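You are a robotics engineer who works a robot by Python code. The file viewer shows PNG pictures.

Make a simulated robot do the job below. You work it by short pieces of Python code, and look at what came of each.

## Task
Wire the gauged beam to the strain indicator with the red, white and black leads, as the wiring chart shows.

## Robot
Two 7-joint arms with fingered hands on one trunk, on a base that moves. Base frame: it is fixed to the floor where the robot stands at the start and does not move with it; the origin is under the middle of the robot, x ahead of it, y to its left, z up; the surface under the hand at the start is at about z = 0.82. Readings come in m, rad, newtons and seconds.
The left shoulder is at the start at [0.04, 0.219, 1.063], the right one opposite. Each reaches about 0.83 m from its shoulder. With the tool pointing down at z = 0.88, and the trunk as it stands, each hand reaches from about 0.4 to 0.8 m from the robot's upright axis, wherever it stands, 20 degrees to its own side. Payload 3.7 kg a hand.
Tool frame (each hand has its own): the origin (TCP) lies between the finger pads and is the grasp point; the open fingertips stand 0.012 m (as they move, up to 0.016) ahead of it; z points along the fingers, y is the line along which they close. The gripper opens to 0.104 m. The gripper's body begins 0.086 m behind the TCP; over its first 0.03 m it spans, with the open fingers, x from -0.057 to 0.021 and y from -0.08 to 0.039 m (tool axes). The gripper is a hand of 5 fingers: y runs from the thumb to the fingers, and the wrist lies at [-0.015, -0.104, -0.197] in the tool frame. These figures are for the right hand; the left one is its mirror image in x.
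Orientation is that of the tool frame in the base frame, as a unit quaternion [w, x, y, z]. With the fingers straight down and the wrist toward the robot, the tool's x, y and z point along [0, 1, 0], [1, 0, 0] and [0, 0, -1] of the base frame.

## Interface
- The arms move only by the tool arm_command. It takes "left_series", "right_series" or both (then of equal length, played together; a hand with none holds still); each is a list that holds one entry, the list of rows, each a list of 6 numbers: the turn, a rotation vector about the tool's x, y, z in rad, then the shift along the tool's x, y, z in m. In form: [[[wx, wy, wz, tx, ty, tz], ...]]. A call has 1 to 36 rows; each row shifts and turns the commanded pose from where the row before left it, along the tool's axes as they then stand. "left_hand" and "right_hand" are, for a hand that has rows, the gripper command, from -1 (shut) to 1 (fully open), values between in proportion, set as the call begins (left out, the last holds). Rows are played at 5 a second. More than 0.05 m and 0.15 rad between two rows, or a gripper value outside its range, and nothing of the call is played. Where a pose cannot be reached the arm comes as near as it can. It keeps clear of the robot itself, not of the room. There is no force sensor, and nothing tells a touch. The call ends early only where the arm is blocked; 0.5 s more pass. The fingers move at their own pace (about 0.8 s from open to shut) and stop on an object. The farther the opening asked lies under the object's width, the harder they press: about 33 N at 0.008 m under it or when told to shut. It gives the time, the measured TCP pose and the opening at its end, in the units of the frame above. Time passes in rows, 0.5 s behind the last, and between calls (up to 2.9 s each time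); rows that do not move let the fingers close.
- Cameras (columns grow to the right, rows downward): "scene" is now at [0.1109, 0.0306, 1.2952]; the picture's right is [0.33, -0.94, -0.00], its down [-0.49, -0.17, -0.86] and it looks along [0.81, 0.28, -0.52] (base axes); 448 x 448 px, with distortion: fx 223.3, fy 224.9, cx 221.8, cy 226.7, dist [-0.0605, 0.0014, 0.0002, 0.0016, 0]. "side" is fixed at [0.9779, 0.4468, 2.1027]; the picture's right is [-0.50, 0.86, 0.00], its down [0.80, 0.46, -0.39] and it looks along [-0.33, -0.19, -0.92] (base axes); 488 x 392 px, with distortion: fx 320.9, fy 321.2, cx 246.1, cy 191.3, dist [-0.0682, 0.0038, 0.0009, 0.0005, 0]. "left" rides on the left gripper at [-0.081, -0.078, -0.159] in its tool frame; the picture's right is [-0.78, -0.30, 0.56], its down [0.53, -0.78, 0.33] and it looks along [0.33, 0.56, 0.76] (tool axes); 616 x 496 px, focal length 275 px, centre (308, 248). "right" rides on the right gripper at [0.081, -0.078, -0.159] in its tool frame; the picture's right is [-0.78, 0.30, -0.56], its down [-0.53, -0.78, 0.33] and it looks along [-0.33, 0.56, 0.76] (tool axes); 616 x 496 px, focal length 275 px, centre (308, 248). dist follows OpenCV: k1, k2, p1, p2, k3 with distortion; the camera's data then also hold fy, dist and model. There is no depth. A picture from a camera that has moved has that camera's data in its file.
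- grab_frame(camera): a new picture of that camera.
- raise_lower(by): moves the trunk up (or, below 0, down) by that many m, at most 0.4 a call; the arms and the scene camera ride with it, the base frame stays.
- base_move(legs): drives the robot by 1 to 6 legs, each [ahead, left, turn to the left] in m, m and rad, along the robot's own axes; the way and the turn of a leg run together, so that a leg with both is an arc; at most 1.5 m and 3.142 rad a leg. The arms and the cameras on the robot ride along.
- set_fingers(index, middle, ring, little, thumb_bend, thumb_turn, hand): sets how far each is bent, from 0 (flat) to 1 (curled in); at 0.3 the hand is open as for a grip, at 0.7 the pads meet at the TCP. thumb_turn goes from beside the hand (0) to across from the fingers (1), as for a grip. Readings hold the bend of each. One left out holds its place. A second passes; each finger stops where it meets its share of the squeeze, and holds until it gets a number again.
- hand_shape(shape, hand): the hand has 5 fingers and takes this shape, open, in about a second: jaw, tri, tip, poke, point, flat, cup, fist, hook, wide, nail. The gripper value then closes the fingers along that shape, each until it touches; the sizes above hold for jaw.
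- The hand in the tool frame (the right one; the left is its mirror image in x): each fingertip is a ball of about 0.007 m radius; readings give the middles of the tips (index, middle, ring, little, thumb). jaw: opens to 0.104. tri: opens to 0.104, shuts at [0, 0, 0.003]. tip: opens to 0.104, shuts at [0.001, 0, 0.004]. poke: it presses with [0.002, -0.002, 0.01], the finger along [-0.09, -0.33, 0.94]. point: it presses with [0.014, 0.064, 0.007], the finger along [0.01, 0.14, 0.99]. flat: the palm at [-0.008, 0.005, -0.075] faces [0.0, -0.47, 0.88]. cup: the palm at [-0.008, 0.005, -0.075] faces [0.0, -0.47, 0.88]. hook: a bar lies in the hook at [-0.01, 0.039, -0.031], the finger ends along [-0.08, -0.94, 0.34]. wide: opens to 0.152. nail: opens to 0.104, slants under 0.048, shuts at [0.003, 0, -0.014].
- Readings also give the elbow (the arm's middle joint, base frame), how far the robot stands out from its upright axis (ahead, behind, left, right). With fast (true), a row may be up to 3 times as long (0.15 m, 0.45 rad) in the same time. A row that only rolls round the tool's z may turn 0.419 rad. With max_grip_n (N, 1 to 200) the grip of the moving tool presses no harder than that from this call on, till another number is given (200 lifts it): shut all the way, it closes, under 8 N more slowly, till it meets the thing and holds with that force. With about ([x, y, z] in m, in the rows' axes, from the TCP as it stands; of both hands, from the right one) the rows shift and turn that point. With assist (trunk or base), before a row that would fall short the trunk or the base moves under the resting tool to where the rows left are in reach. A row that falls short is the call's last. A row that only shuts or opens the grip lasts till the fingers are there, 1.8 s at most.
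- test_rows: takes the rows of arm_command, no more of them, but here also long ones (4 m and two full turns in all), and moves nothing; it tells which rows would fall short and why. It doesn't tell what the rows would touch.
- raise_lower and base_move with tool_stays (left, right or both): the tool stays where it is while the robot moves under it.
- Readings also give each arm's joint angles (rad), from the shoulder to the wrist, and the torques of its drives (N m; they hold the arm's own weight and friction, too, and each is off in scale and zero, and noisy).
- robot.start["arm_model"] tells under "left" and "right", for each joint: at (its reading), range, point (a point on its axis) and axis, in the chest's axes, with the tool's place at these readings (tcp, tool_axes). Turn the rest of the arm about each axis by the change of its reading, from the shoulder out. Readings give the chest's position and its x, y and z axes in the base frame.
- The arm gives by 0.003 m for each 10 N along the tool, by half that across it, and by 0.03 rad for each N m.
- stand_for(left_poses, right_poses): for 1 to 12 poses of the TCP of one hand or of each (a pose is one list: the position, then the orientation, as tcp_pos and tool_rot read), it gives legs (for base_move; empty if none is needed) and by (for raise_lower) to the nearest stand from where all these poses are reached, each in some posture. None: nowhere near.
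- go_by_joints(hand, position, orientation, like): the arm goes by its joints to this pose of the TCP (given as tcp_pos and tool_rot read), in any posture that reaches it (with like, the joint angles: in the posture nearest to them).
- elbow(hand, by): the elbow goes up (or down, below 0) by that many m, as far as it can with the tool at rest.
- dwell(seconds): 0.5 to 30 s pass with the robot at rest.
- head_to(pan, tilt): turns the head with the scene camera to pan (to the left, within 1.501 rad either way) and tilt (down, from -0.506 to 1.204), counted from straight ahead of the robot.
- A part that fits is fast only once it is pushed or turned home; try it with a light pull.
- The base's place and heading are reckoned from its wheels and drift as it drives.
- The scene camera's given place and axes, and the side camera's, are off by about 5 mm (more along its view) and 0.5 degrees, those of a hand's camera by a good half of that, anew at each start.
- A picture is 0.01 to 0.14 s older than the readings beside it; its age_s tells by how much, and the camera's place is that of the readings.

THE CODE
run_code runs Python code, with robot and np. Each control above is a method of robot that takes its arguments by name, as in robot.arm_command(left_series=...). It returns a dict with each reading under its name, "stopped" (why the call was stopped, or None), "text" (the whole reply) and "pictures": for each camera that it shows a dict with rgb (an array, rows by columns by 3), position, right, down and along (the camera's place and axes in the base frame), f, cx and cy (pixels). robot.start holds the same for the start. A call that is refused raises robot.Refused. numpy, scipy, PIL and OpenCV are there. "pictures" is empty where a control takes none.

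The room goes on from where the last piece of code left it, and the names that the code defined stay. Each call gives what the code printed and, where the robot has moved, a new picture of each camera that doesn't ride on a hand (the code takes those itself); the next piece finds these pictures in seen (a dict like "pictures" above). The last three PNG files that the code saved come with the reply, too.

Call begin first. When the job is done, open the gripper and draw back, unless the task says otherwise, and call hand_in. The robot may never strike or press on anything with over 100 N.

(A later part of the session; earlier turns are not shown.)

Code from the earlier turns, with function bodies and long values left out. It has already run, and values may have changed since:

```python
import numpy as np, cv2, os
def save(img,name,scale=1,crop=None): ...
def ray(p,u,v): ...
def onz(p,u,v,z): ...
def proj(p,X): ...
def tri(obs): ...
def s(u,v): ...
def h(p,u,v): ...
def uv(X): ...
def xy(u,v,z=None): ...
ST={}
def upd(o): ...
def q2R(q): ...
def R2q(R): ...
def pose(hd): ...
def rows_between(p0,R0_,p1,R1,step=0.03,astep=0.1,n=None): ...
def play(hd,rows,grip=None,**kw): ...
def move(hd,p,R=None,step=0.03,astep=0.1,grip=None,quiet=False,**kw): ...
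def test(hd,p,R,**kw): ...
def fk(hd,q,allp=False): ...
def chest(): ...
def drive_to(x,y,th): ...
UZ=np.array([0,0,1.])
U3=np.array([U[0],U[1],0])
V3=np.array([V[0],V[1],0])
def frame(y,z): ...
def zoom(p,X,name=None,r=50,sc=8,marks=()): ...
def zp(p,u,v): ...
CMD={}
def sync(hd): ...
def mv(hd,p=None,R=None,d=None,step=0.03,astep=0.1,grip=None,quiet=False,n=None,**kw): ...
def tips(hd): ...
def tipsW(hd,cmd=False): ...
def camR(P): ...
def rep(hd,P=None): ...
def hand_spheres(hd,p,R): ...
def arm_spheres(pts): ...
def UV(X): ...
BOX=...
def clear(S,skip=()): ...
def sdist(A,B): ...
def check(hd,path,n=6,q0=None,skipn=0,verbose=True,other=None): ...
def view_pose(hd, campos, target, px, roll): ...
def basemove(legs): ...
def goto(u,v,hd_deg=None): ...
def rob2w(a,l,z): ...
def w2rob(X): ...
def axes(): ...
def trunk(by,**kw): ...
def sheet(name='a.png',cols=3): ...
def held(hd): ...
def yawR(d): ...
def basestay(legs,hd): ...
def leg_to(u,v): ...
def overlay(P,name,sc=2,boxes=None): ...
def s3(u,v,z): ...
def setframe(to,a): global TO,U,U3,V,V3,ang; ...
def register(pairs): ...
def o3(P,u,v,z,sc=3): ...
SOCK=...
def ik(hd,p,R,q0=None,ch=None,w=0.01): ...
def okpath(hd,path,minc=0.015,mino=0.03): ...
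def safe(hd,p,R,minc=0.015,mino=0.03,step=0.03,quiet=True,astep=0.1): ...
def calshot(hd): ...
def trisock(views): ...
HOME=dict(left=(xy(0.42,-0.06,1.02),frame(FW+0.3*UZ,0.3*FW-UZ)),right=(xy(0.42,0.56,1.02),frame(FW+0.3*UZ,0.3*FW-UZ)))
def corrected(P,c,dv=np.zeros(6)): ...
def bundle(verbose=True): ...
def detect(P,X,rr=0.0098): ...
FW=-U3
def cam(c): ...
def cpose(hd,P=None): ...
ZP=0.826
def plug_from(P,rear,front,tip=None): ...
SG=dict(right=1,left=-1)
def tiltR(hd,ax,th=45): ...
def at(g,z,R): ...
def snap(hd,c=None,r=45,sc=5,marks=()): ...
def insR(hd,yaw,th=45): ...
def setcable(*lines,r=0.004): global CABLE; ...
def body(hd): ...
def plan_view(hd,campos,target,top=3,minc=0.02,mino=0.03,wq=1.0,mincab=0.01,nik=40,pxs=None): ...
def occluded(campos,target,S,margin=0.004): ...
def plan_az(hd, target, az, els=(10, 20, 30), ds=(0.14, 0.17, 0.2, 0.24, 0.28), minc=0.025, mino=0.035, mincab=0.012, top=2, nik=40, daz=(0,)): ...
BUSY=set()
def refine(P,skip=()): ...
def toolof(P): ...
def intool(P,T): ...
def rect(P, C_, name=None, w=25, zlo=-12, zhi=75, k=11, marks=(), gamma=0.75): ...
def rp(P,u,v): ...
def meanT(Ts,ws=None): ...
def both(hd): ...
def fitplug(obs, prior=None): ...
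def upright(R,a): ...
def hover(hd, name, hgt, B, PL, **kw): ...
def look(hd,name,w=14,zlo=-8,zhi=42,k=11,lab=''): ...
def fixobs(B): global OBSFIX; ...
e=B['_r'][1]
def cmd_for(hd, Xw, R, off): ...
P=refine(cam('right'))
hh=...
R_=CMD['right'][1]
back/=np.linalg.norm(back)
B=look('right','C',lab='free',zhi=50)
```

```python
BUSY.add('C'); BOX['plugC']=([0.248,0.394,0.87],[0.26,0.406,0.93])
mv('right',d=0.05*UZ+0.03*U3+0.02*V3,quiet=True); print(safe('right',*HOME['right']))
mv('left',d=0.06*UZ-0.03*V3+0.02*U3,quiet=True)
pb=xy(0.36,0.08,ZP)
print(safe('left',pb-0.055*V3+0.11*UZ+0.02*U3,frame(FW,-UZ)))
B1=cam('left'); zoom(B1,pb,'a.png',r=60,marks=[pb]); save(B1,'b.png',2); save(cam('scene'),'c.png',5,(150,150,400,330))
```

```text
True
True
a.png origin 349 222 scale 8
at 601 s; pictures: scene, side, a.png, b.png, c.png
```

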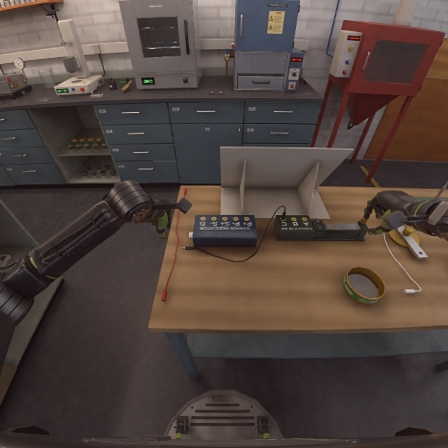

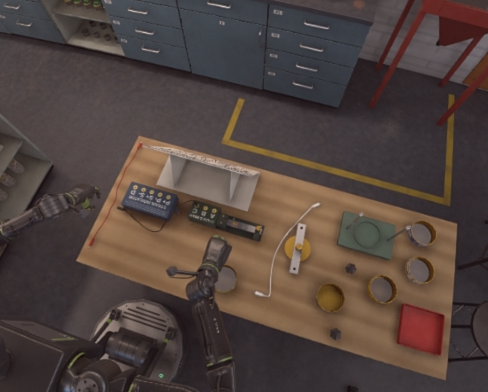

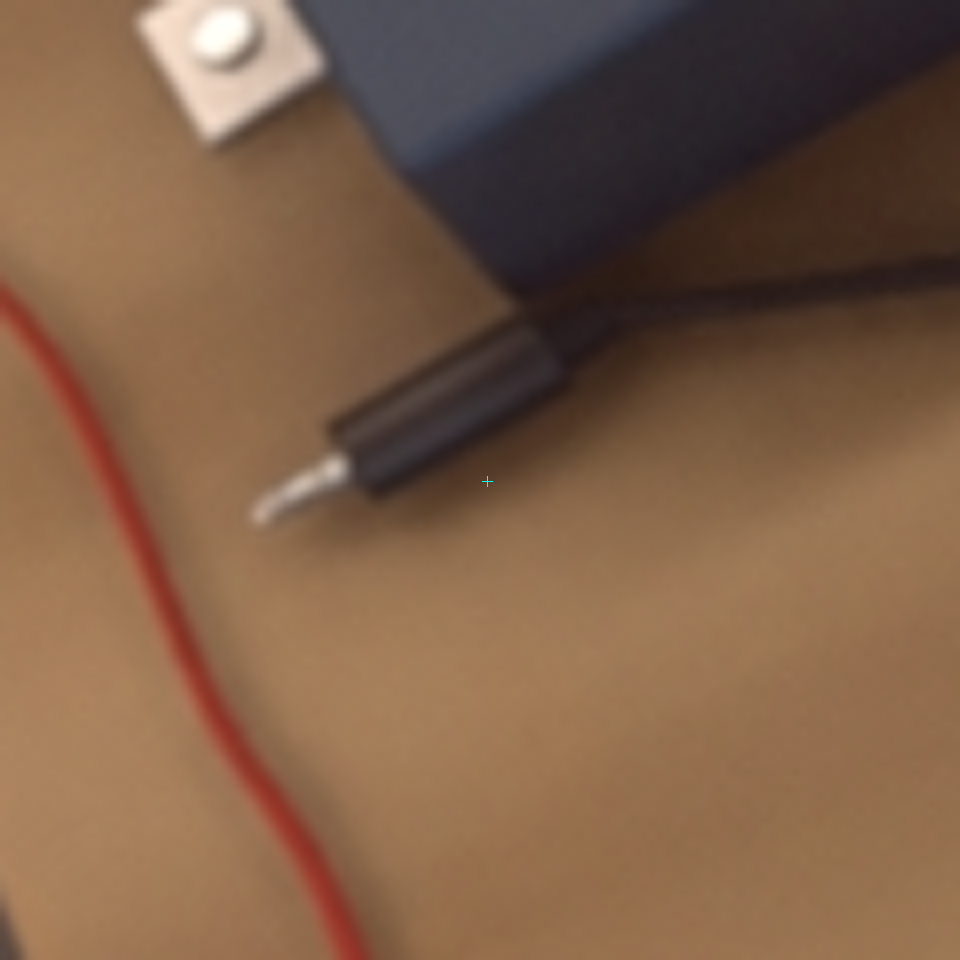

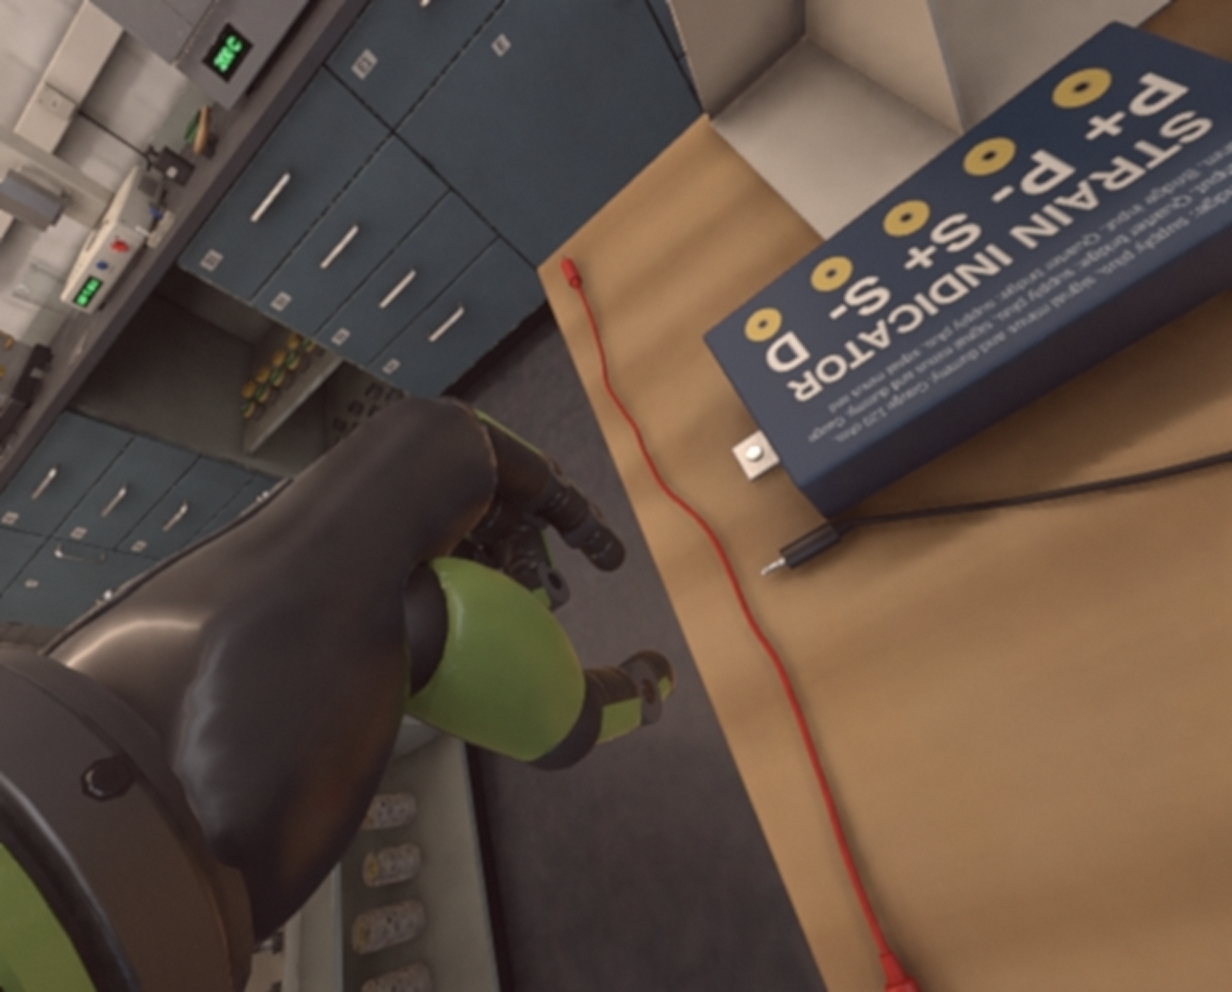

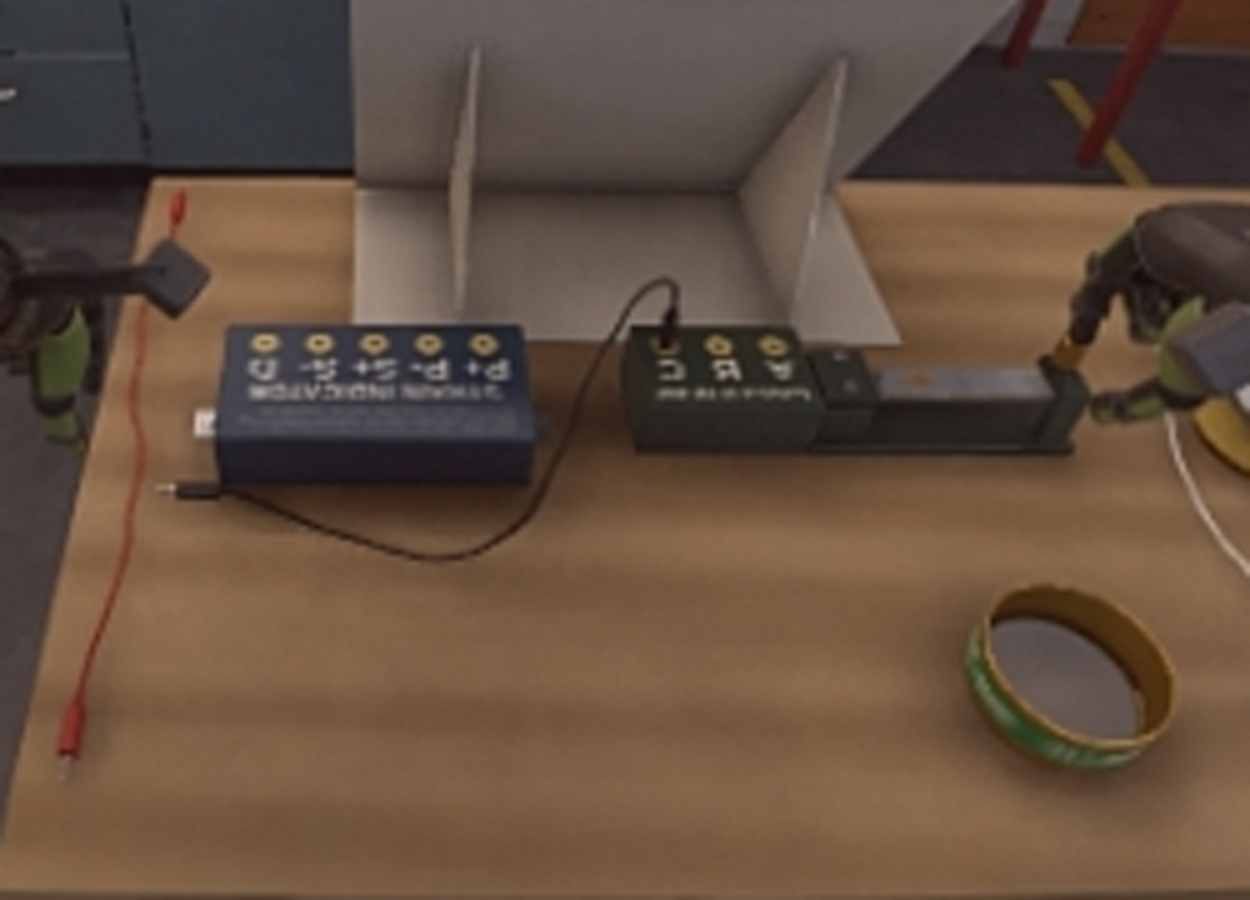

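```python
print('box corner',uv(onz(*zp(B1,522,305),0.82)),uv(onz(*zp(B1,410,172),0.87)),'tab',uv(onz(*zp(B1,212,147),0.822)))
mid,ax=plug_from(B1,(545,345),(352,462),(252,520))
def nailR(hd,ax): return frame(SG[hd]*np.cross(UZ,ax),-UZ)
def nat(hd,g,z,R): return np.array([g[0],g[1],z])-R@np.array([SG[hd]*0.002,0,-0.0145])
upd(robot.hand_shape(shape='nail',hand='left')); mv('left',grip=-0.5,n=4,quiet=True); print(tips('left'))
g=mid+0.005*ax; Rn_=nailR('left',ax); ims=[]
mv('left',nat('left',g,0.90,Rn_),Rn_,step=0.02)
for z in [0.85,0.836,0.831]:
    mv('left',nat('left',g,z,Rn_),step=0.01); snap('left',(297,300),r=50,sc=4,marks=[g])
sheet()
```

```text
box corner [0.3404 0.094  0.82  ] [0.3416 0.0945 0.87  ] tab [0.2985 0.0708 0.822 ]
plug mid uv [0.3491 0.0806 0.826 ] len 0.0271 pin 0.0145 dir (0=fwd,+left) 91.2
[[-0.0018  0.0203 -0.0132]
 [ 0.009  -0.0042 -0.047 ]
 [ 0.0247 -0.0076 -0.055 ]
 [ 0.036  -0.0081 -0.0627]
 [-0.0021 -0.0213 -0.0155]]
left cmd [ 0.8092 -0.2776  0.8855] err mm [0.2 1.2 0.6] deg [-0.4  0.   0. ] w 0.0261
left cmd [ 0.8092 -0.2776  0.8355] err mm [-0.6  1.9 -0.4] deg [-0.4  0.2  0. ] w 0.0261
   cam-derived err [0.9 2.2 0.3] [-0.26  0.02 -0.03] tips [[-1.8, 20.3, -13.2], [-2.1, -21.3, -15.5]] bend [0.71, 0.93, 0.95, 0.96, 0.5, 1.0] tq [13.83, 0.82, 5.48, 4.04]
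left cmd [ 0.8092 -0.2776  0.8215] err mm [-1.7  2.   0.1] deg [-0.4  0.2  0. ] w 0.0261
   cam-derived err [-0.2  1.4  0.6] [-0.2   0.02 -0.08] tips [[-1.8, 20.3, -13.2], [-2.1, -21.3, -15.5]] bend [0.71, 0.93, 0.95, 0.96, 0.5, 1.0] tq [13.35, 1.04, 5.32, 4.52]
left cmd [ 0.8092 -0.2776  0.8165] err mm [-2.7  1.2 -0.1] deg [-0.4  0.2  0. ] w 0.0261
   cam-derived err [-0.9  1.5 -1.1] [-0.29  0.13  0.02] tips [[-1.8, 20.3, -13.2], [-2.1, -21.3, -15.5]] bend [0.71, 0.93, 0.95, 0.96, 0.5, 1.0] tq [13.37, 0.96, 5.55, 4.91]
at 608 s; pictures: scene, side, a.png
```

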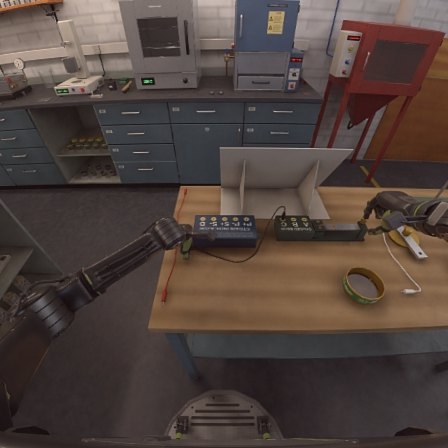

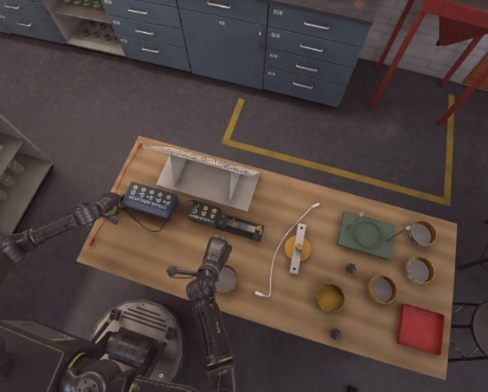

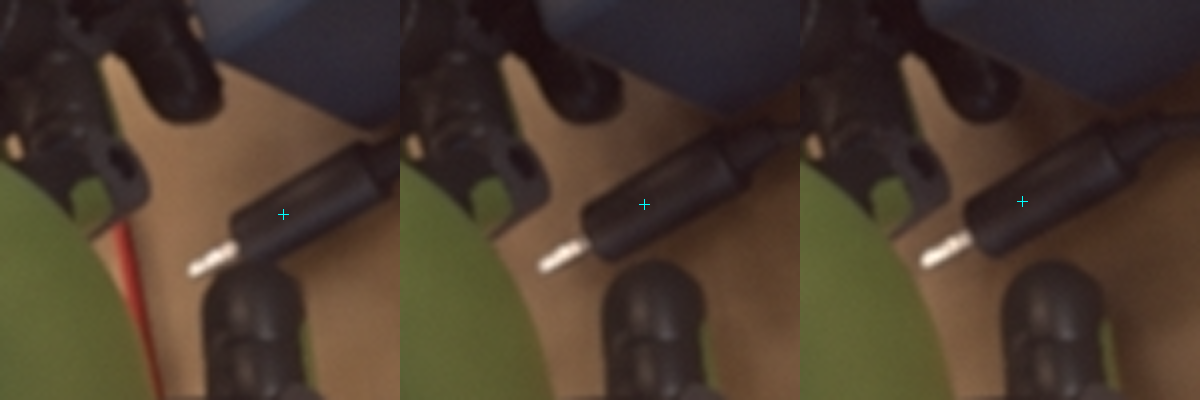

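```python
ims=[]
mv('left',nat('left',g,0.8275,Rn_),step=0.01); snap('left',(297,300),r=50,sc=4)
mv('left',grip=-1,max_grip_n=5,n=8); snap('left',(297,300),r=50,sc=4)
mv('left',d=0.01*UZ+0.004*U3,step=0.008); snap('left',(297,300),r=50,sc=4)
if held('left'):
    ax2=yawR(80)@FW; Rn2_=nailR('left',ax2); g2=xy(0.43,0.115)
    mv('left',nat('left',g2,0.84,Rn2_),Rn2_,step=0.012,astep=0.05); snap('left',(297,300),r=50,sc=4)
    mv('left',nat('left',g2,0.829,Rn2_),step=0.006)
    mv('left',grip=-0.4,n=3); snap('left',(297,300),r=50,sc=4)
    mv('left',d=0.07*UZ-0.05*V3,step=0.015)
    upd(robot.hand_shape(shape='tip',hand='left')); mv('left',grip=-0.55,n=4,quiet=True)
    B1=cam('left'); zoom(B1,xy(0.43,0.115,ZP),'b.png',r=50)
sheet(); save(cam('scene'),'c.png',5,(150,150,400,330))
```

```text
left cmd [ 0.8092 -0.2776  0.813 ] err mm [-1.2  0.8  0.1] deg [-0.4  0.2  0. ] w 0.0261
   cam-derived err [-1.   1.5  0.3] [-0.25  0.07 -0.07] tips [[-1.8, 20.3, -13.2], [-2.1, -21.3, -15.5]] bend [0.71, 0.93, 0.95, 0.96, 0.5, 1.0] tq [13.94, 0.78, 5.43, 4.5]
left cmd [ 0.8092 -0.2776  0.813 ] err mm [-1.   0.9  0.6] deg [-0.4  0.2  0. ] w 0.0055
   cam-derived err [-0.9  1.5  0.8] [-0.25  0.07 -0.06] tips [[-4.5, 7.0, -12.9], [-2.2, -15.3, -14.9]] bend [0.75, 1.0, 1.0, 1.0, 0.5, 1.0] tq [13.62, 1.06, 5.28, 4.13]
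left cmd [ 0.8131 -0.2768  0.823 ] err mm [ 0.2  2.6 -0.2] deg [-0.4  0.2  0. ] w 0.0056
   cam-derived err [ 0.4  1.7 -0.9] [-0.31  0.05  0.01] tips [[-4.5, 7.0, -12.9], [-2.2, -15.3, -14.9]] bend [0.75, 1.0, 1.0, 1.0, 0.5, 1.0] tq [13.78, 0.68, 5.51, 3.71]
left cmd [ 0.8801 -0.2229  0.8255] err mm [-0.9  0.6  0.6] deg [-0.3 -0.  -0.1] w 0.0051
   cam-derived err [-0.6 -0.1  0.7] [-0.27  0.19 -0.12] tips [[-4.5, 7.0, -12.9], [-2.2, -15.3, -14.9]] bend [0.75, 0.99, 1.0, 1.0, 0.5, 1.0] tq [11.53, 0.61, 5.54, 3.99]
left cmd [ 0.8801 -0.2229  0.8145] err mm [-0.9 -0.1  0.4] deg [-0.2 -0.1 -0.1] w 0.0051
left cmd [ 0.8801 -0.2229  0.8145] err mm [-1.  -0.1  0.6] deg [-0.2 -0.1 -0.1] w 0.03
   cam-derived err [-0.4  1.1  0.2] [-0.15  0.06 -0.12] tips [[-2.1, 22.4, -12.7], [-2.5, -22.8, -15.5]] bend [0.7, 0.93, 0.95, 0.96, 0.5, 1.0] tq [11.67, 1.03, 5.28, 4.84]
left cmd [ 0.89   -0.2719  0.8845] err mm [-0.8  2.2  0.1] deg [-0.2 -0.   0.1] w 0.0302
b.png origin 346 228 scale 8
at 622 s; pictures: scene, side, b.png, a.png, c.png
```

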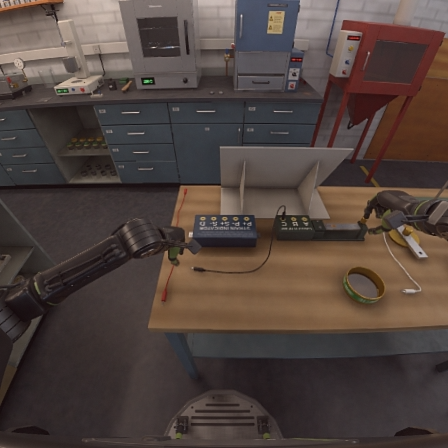

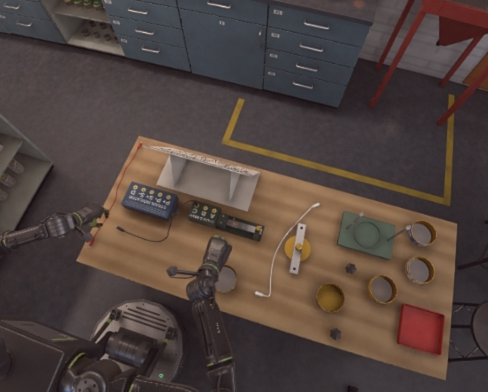

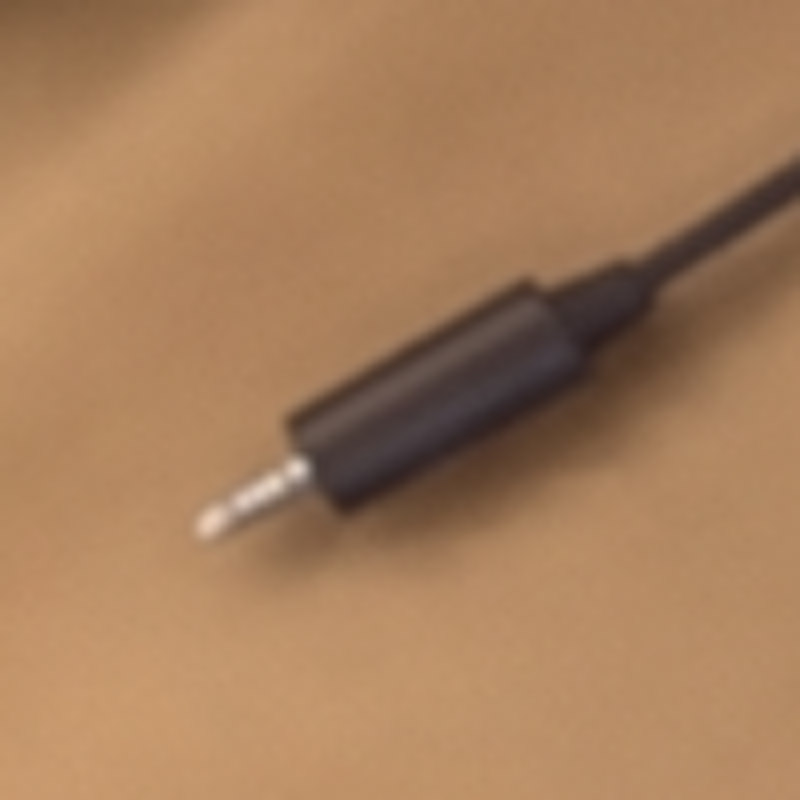

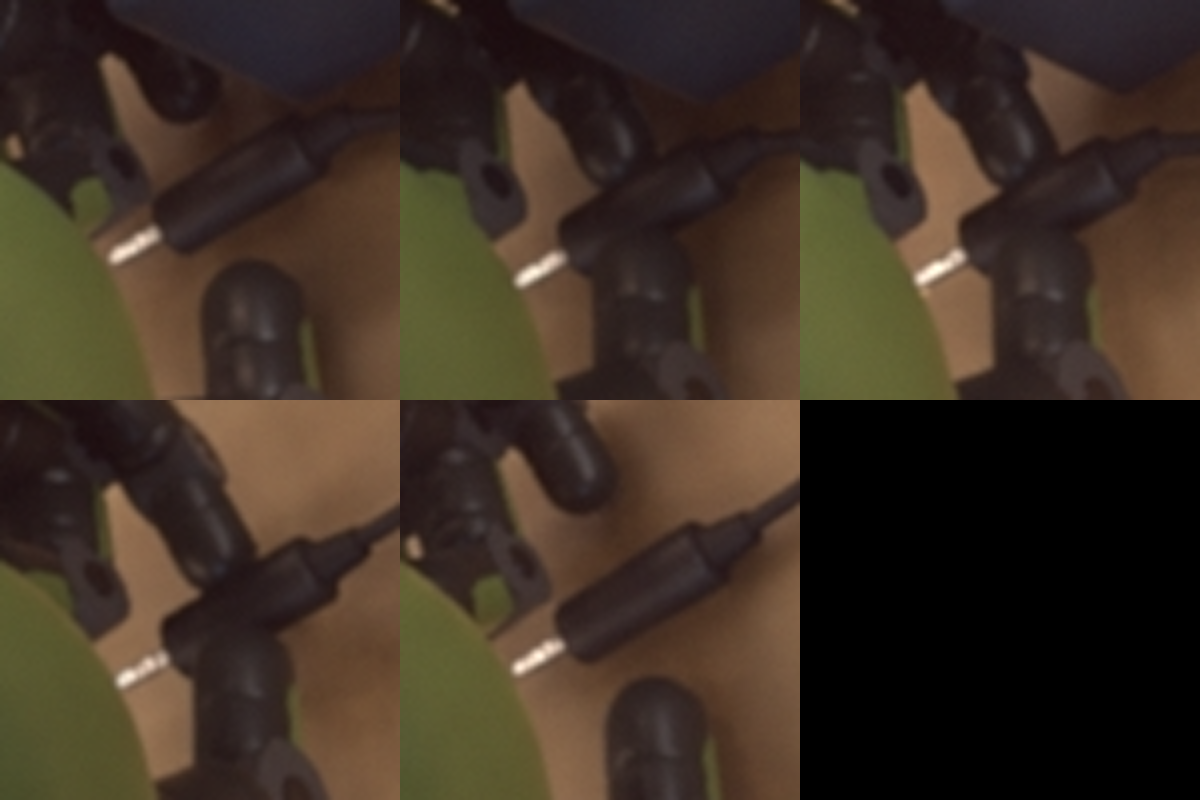

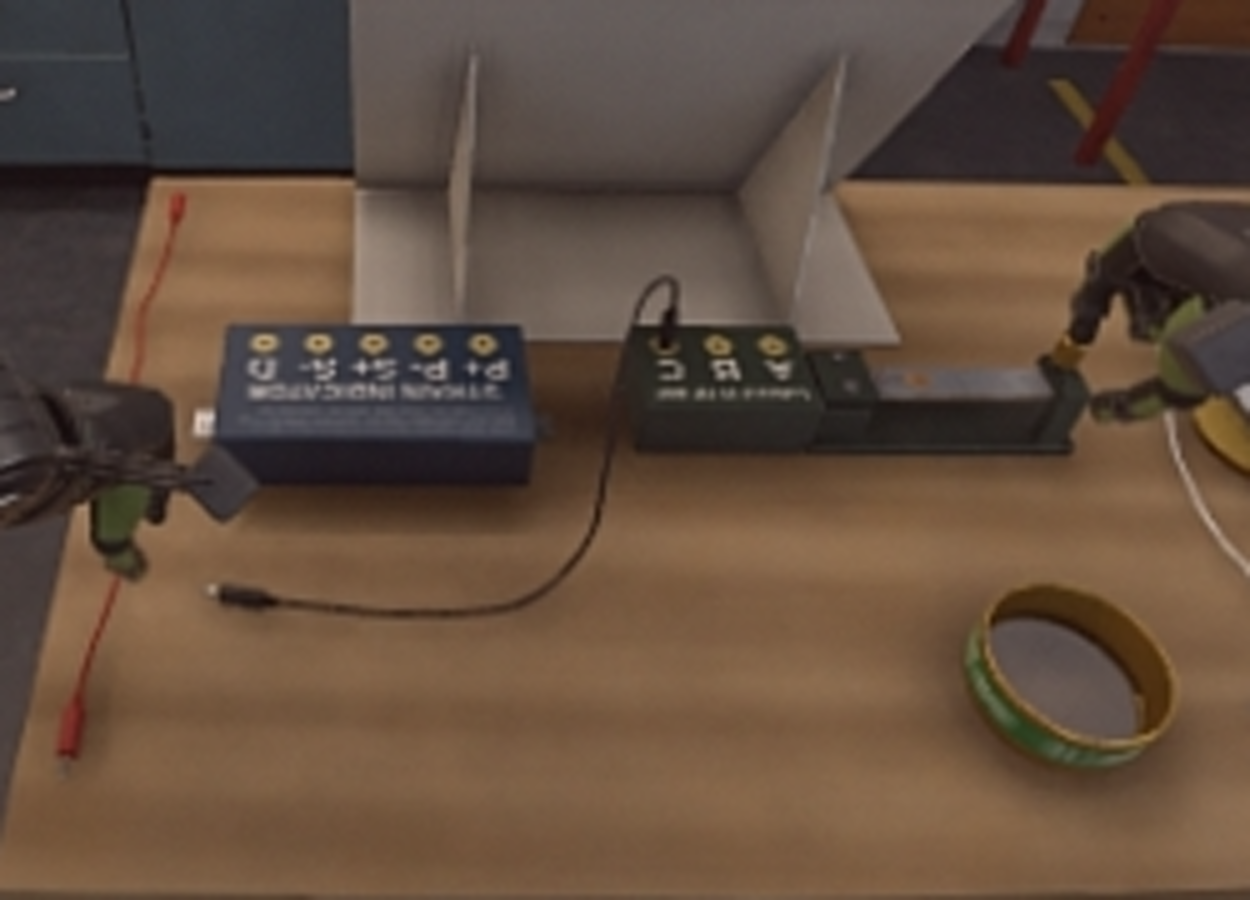

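```python
def fz(hd):
    # upward force on the tool, from the change of the drive torques against a free-air reading
    q=np.array(ST[hd+'_joint angles']); c,C=chest(); J=[]
    p0=fk(hd,q)[0]
    for i in range(7):
        dq=q.copy(); dq[i]+=1e-4; J.append(C@(fk(hd,dq)[0]-p0)/1e-4)
    J=np.array(J); dt=np.array(ST[hd+'_joint torques'])-TQ0[hd]; w=1/np.array([.5,.5,.35,.35,.1,.1,.06])
    F_=-np.linalg.lstsq(J*w[:,None],dt*w,rcond=None)[0]; return np.array([U3,V3,UZ])@F_
TQ0={}
def tare(hd,n=3):
    T=[ST[hd+'_joint torques']]
    for i in range(n-1): mv(hd,quiet=True); T.append(ST[hd+'_joint torques'])
    TQ0[hd]=np.mean(T,0)
def tilt_grasp(hd,mid,ax,s=0.006,th=45,minc=0.01):
    g=mid-s*ax; Rg=tiltR(hd,ax,th); mk=[g,mid-0.014*ax,mid+0.028*ax]
    if not safe(hd,at(g,0.87,Rg),Rg,minc=minc): return None
    r=check(hd,[(at(g,0.829,Rg),Rg)],skipn=2,n=2)
    mv(hd,at(g,0.845,Rg),step=0.01,grip=-0.55,quiet=True)
    mv(hd,at(g,0.834,Rg),step=0.006,quiet=True); mv(hd,grip=-0.66,n=3,quiet=True); tare(hd); snap(hd,marks=mk)
    for z in [0.829,0.8275,0.826,0.8248,0.8236,0.8224]:
        mv(hd,at(g,z,Rg),step=0.006,quiet=True); f=fz(hd); print('  z',z,'F',np.round(f,1))
        if f[2]>3.8: break
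    snap(hd,marks=mk)
    mv(hd,grip=-1,max_grip_n=6,n=6,quiet=True); snap(hd)
    mv(hd,d=[0,0,0.024],step=0.008,quiet=True); snap(hd); print('held',held(hd))
    return g,Rg
mid,ax=plug_from(B1,(558,326),(314,466),(197,533))
ims=[]; g,Rg=tilt_grasp('left',mid,ax); sheet(cols=2); print(ST['left_joint angles'])
```

```text
plug mid uv [0.4313 0.1175 0.826 ] len 0.0272 pin 0.0139 dir (0=fwd,+left) 80.3
  leg: clear (0.0172, 'table', 4) other 0.211 ikerr 0.0000 margin 0.13 q [ 1.    0.13 -1.62  1.51  0.12 -1.84  0.92]
   cam-derived err [-0.5  2.5 -1.4] [-0.02  0.15 -0.24] tips [[0.0, 16.2, 3.4], [-0.6, -17.0, 3.0]] bend [0.62, 0.93, 0.95, 0.96, 0.64, 1.0] tq [12.85, -2.27, 5.07, 3.41]
  z 0.829 F [0.6 0.4 0.2]
  z 0.8275 F [ 0.5 -0.4  1.1]
  z 0.826 F [ 0.5 -0.9  4.8]
   cam-derived err [-0.4  2.4  0.3] [-0.15  0.28 -0.05] tips [[0.0, 16.2, 3.4], [1.1, -17.1, 3.4]] bend [0.63, 0.93, 0.95, 0.96, 0.63, 1.0] tq [11.14, -2.35, 4.23, 2.79]
   cam-derived err [-2.6  2.6  2.4] [-0.23  0.58 -0.26] tips [[-0.5, 11.0, 4.8], [-0.1, -11.2, 3.1]] bend [0.65, 0.98, 1.0, 1.0, 0.67, 1.0] tq [9.38, -2.06, 4.19, 2.88]
   cam-derived err [-1.8  1.9 -1.6] [-0.11  0.09 -0.3 ] tips [[-1.1, 9.5, 5.7], [0.0, -11.8, 3.0]] bend [0.66, 0.98, 0.99, 1.0, 0.68, 1.0] tq [13.91, -2.74, 5.69, 2.86]
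held True
[0.981, 0.133, -1.536, 1.56, 0.07, -1.892, 0.84]
at 633 s; pictures: scene, side, a.png
```

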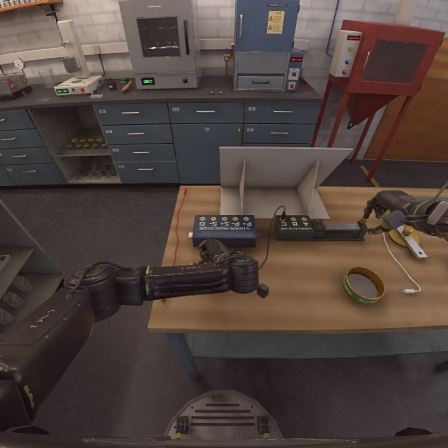

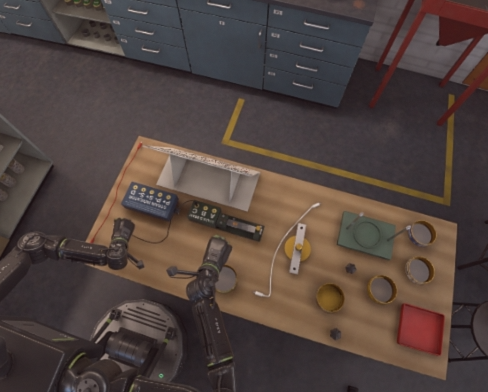

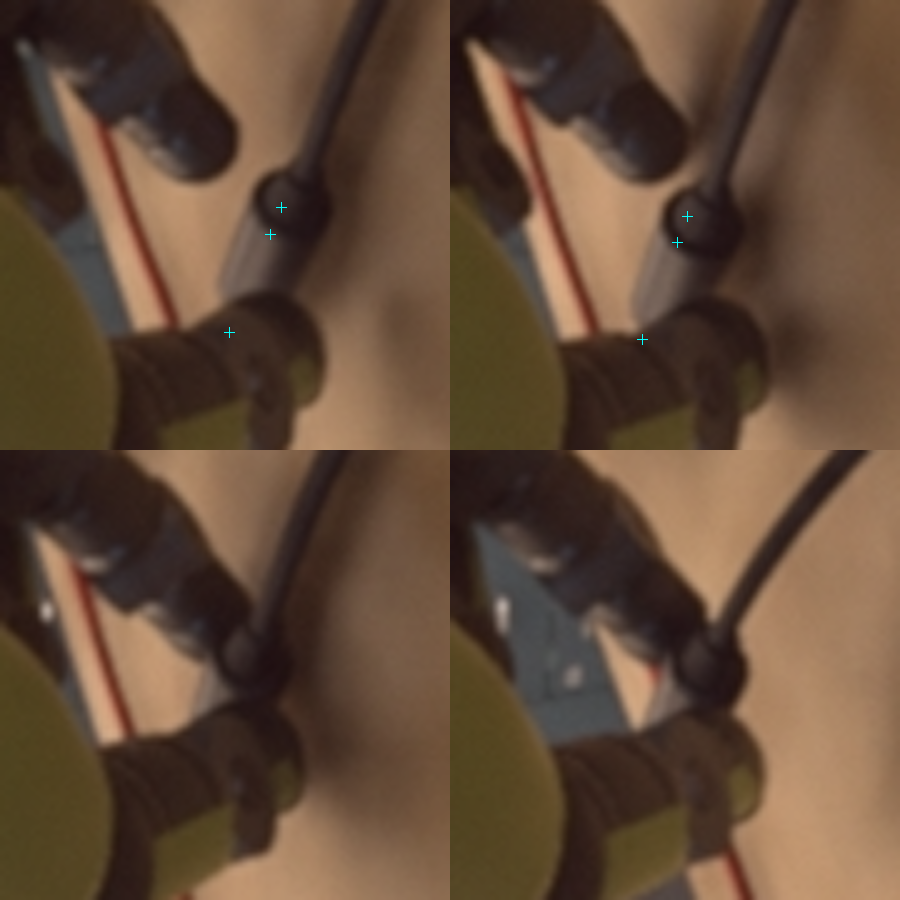

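```python
setcable()
Ri=insR('left',30); Rmid=frame(FW,-UZ); Rq=insR('left',15,25)
path=[(at(xy(0.42,0.14),0.92,Rg),Rg),(at(xy(0.37,0.17),1.0,Rmid),Rmid),(at(xy(0.29,0.15),1.0,Rq),Rq),(at(xy(0.254,0.125),0.97,Ri),Ri),(at(SOCK['D'],0.935,Ri),Ri)]
res=check('left',path)
ims=[]
for p,R in path:
    mv('left',p,R,step=0.015,astep=0.07,quiet=True); P=snap('left')
    if not held('left'): print('LOST'); break
sheet(cols=3); save(P,'b.png',2); save(cam('scene'),'c.png',5,(150,150,400,330))
```

```text
leg: clear (0.0337, 'table', 1) other 0.164 ikerr 0.0000 margin 0.11 q [ 1.57  0.01 -2.01  1.59  0.79 -1.74  1.24]
  leg: clear (0.0723, 'ind', 0) other 0.148 ikerr 0.0000 margin 0.35 q [ 1.65  0.35 -1.68  1.64  1.   -1.32  1.38]
  leg: clear (0.1007, 'ch4', 3) other 0.202 ikerr 0.0000 margin 0.74 q [ 1.49  0.47 -1.55  1.47  0.93 -1.02  1.57]
  leg: clear (0.0941, 'ind', 1) other 0.306 ikerr 0.0000 margin 0.89 q [ 1.26  0.54 -1.42  1.47  0.54 -0.84  2.03]
  leg: clear (0.0591, 'ind', 1) other 0.318 ikerr 0.0000 margin 0.93 q [ 1.17  0.52 -1.4   1.43  0.46 -0.79  2.03]
   cam-derived err [-2.9  1.8 -0.2] [-0.27  0.15 -0.22] tips [[-1.1, 9.5, 5.7], [0.0, -11.8, 3.0]] bend [0.66, 0.98, 0.99, 1.0, 0.68, 1.0] tq [13.96, -1.2, 5.66, 3.61]
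   cam-derived err [-2.   2.4  0.3] [-0.02  0.12  0.31] tips [[-1.1, 9.5, 5.7], [0.0, -11.8, 3.0]] bend [0.66, 0.98, 0.99, 1.0, 0.68, 1.0] tq [15.53, -0.29, 6.46, 3.68]
   cam-derived err [-1.1  1.4  1.5] [ 0.18  0.27 -0.02] tips [[-1.1, 9.5, 5.7], [0.0, -11.8, 3.0]] bend [0.66, 0.98, 0.99, 1.0, 0.68, 1.0] tq [16.46, 0.02, 5.21, 4.52]
   cam-derived err [-0.2  0.5 -0.6] [ 0.02  0.14 -0.07] tips [[-1.1, 9.5, 5.7], [0.0, -11.8, 3.0]] bend [0.66, 0.98, 0.99, 1.0, 0.68, 1.0] tq [15.45, -0.12, 4.39, 5.58]
   cam-derived err [-1.7 -1.2  0.1] [-0.14  0.12 -0.03] tips [[-1.1, 9.5, 5.7], [0.0, -11.8, 3.0]] bend [0.66, 0.98, 0.99, 1.0, 0.68, 1.0] tq [14.94, -0.58, 3.99, 5.39]
at 642 s; pictures: scene, side, a.png, b.png, c.png
```

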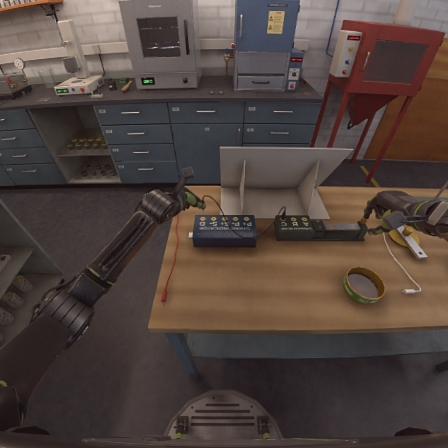

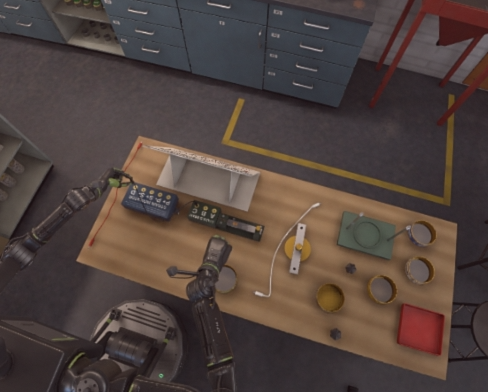

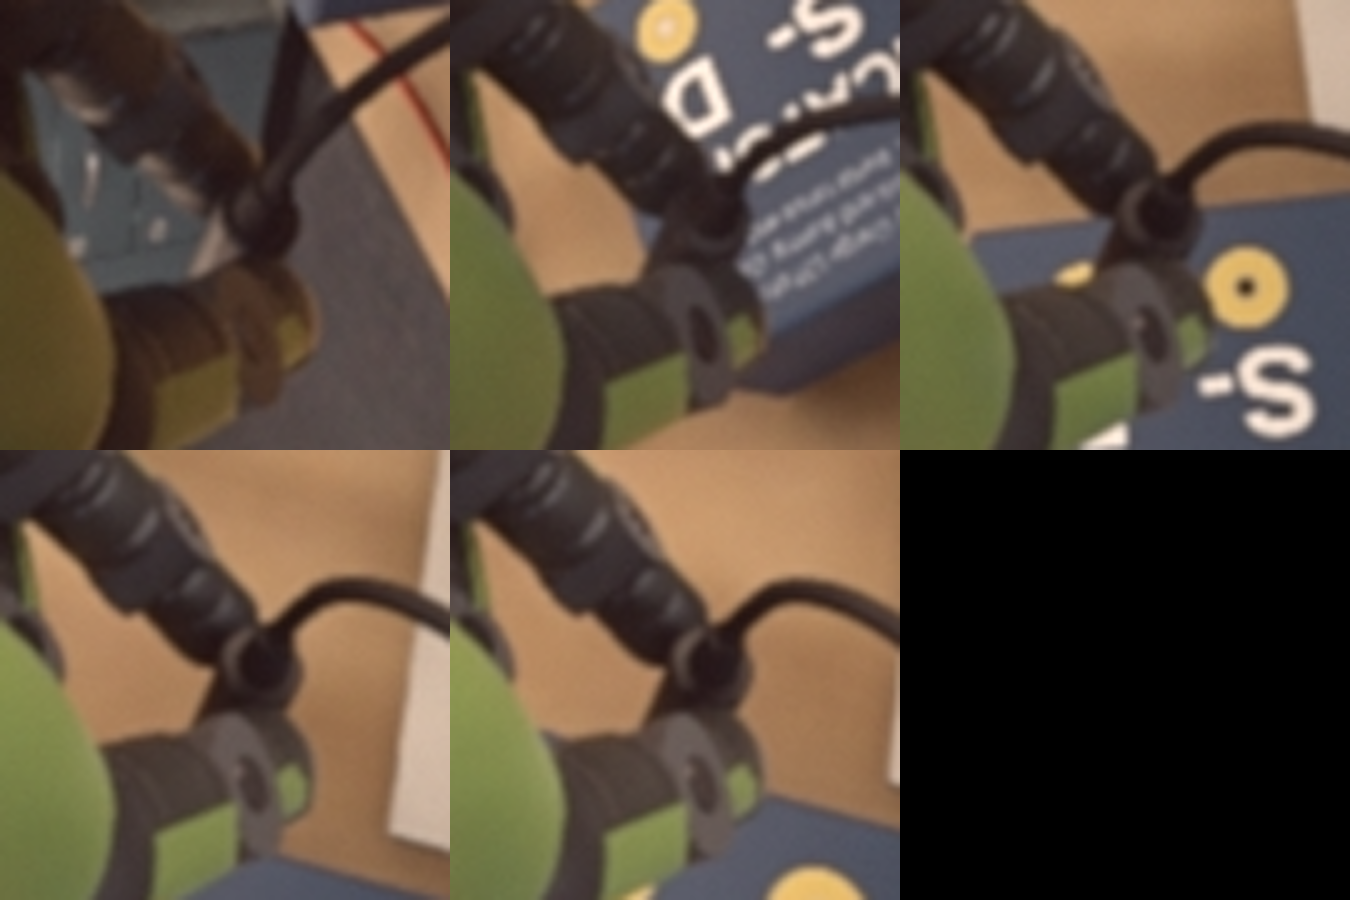

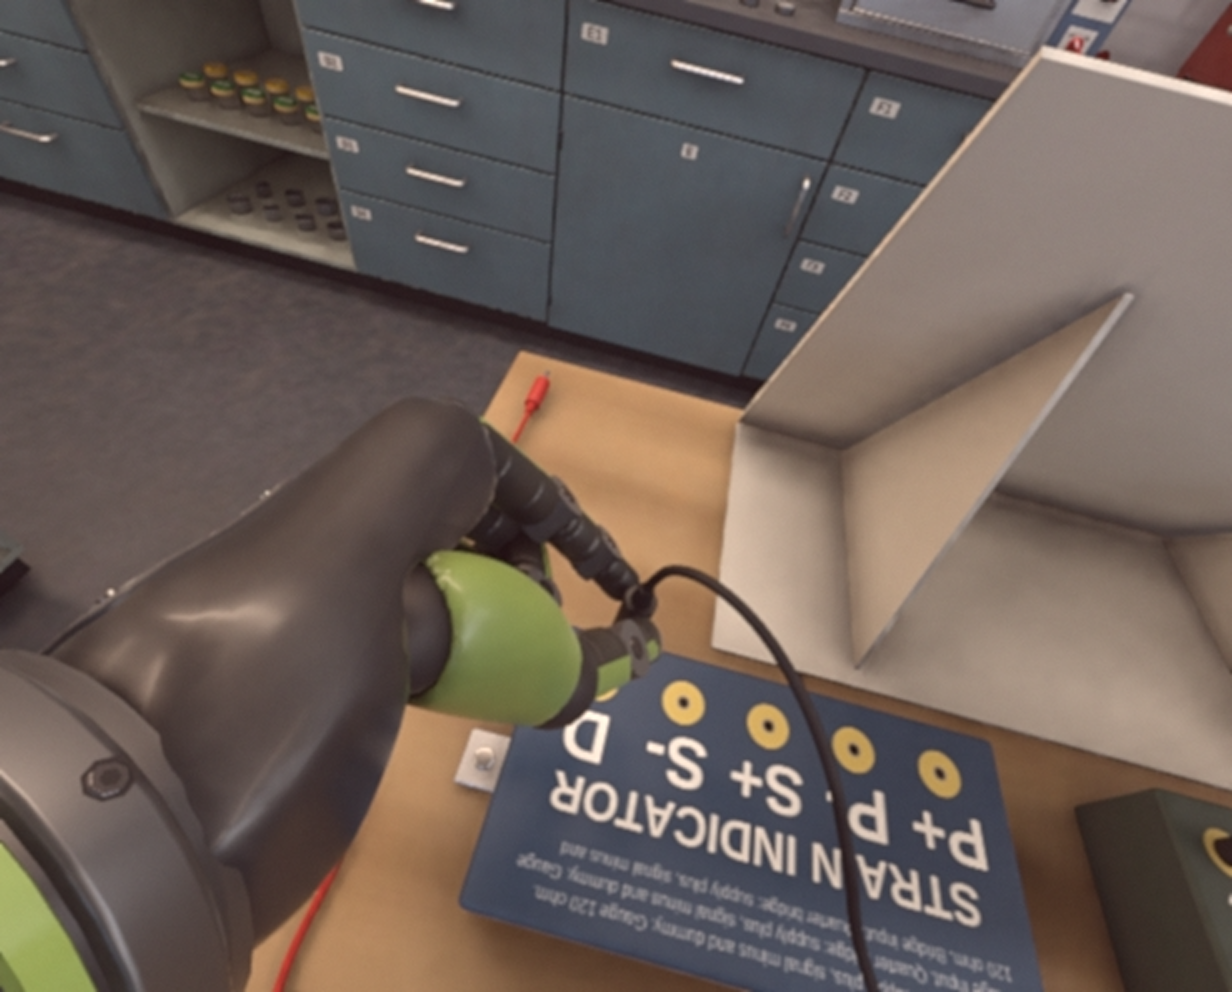

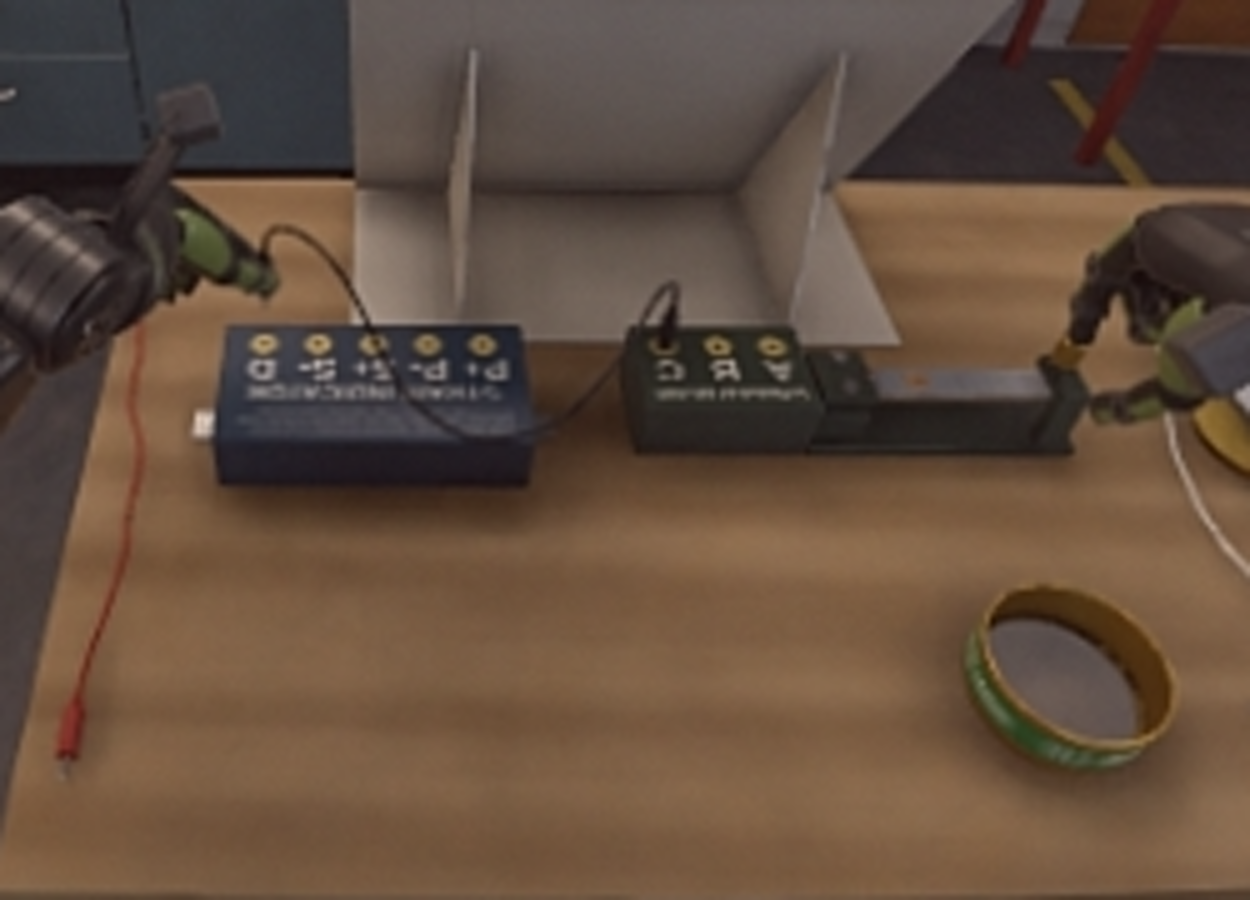

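```python
Rq2=insR('left',40)
path=[(at(xy(0.25,0.11),1.02,Ri),Ri),(at(xy(0.15,0.115),1.0,Rq2),Rq2),(at(xy(0.15,0.125),0.91,Rq2),Rq2),(at(xy(0.20,0.135),0.925,Ri),Ri),(at(SOCK['D'],0.935,Ri),Ri)]
res=check('left',path)
ims=[]
if min(r[0][0] for r in res)>0.02 and max(r[2] for r in res)<0.002:
  for p,R in path:
    mv('left',p,R,step=0.012,astep=0.07,quiet=True); P=cam('scene'); ims.append(cv2.resize(P['rgb'][170:270,170:320],None,fx=4,fy=4,interpolation=cv2.INTER_CUBIC))
    if not held('left'): print('LOST'); break
  sheet(cols=2); save(cam('left'),'b.png',2)
```

```text
leg: clear (0.0732, 'ind', 1) other 0.318 ikerr 0.0000 margin 0.72 q [ 0.9   0.34 -0.65  1.51  0.42 -1.15  1.44]
  leg: clear (0.0517, 'ch3', 1) other 0.318 ikerr 0.0000 margin 0.51 q [ 1.11  0.11 -0.69  0.9   0.27 -0.92  1.52]
  leg: clear (0.0518, 'ch3', 1) other 0.318 ikerr 0.0000 margin 0.45 q [ 1.04  0.05 -0.75  0.7   0.19 -0.69  1.6 ]
  leg: clear (0.0516, 'ind', 1) other 0.318 ikerr 0.0000 margin 0.48 q [ 0.93  0.22 -0.79  1.09  0.38 -0.8   1.45]
  leg: clear (0.0513, 'ind', 1) other 0.318 ikerr 0.0000 margin 0.64 q [ 0.8   0.35 -0.77  1.43  0.33 -0.95  1.54]
at 652 s; pictures: scene, side, a.png, b.png
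```

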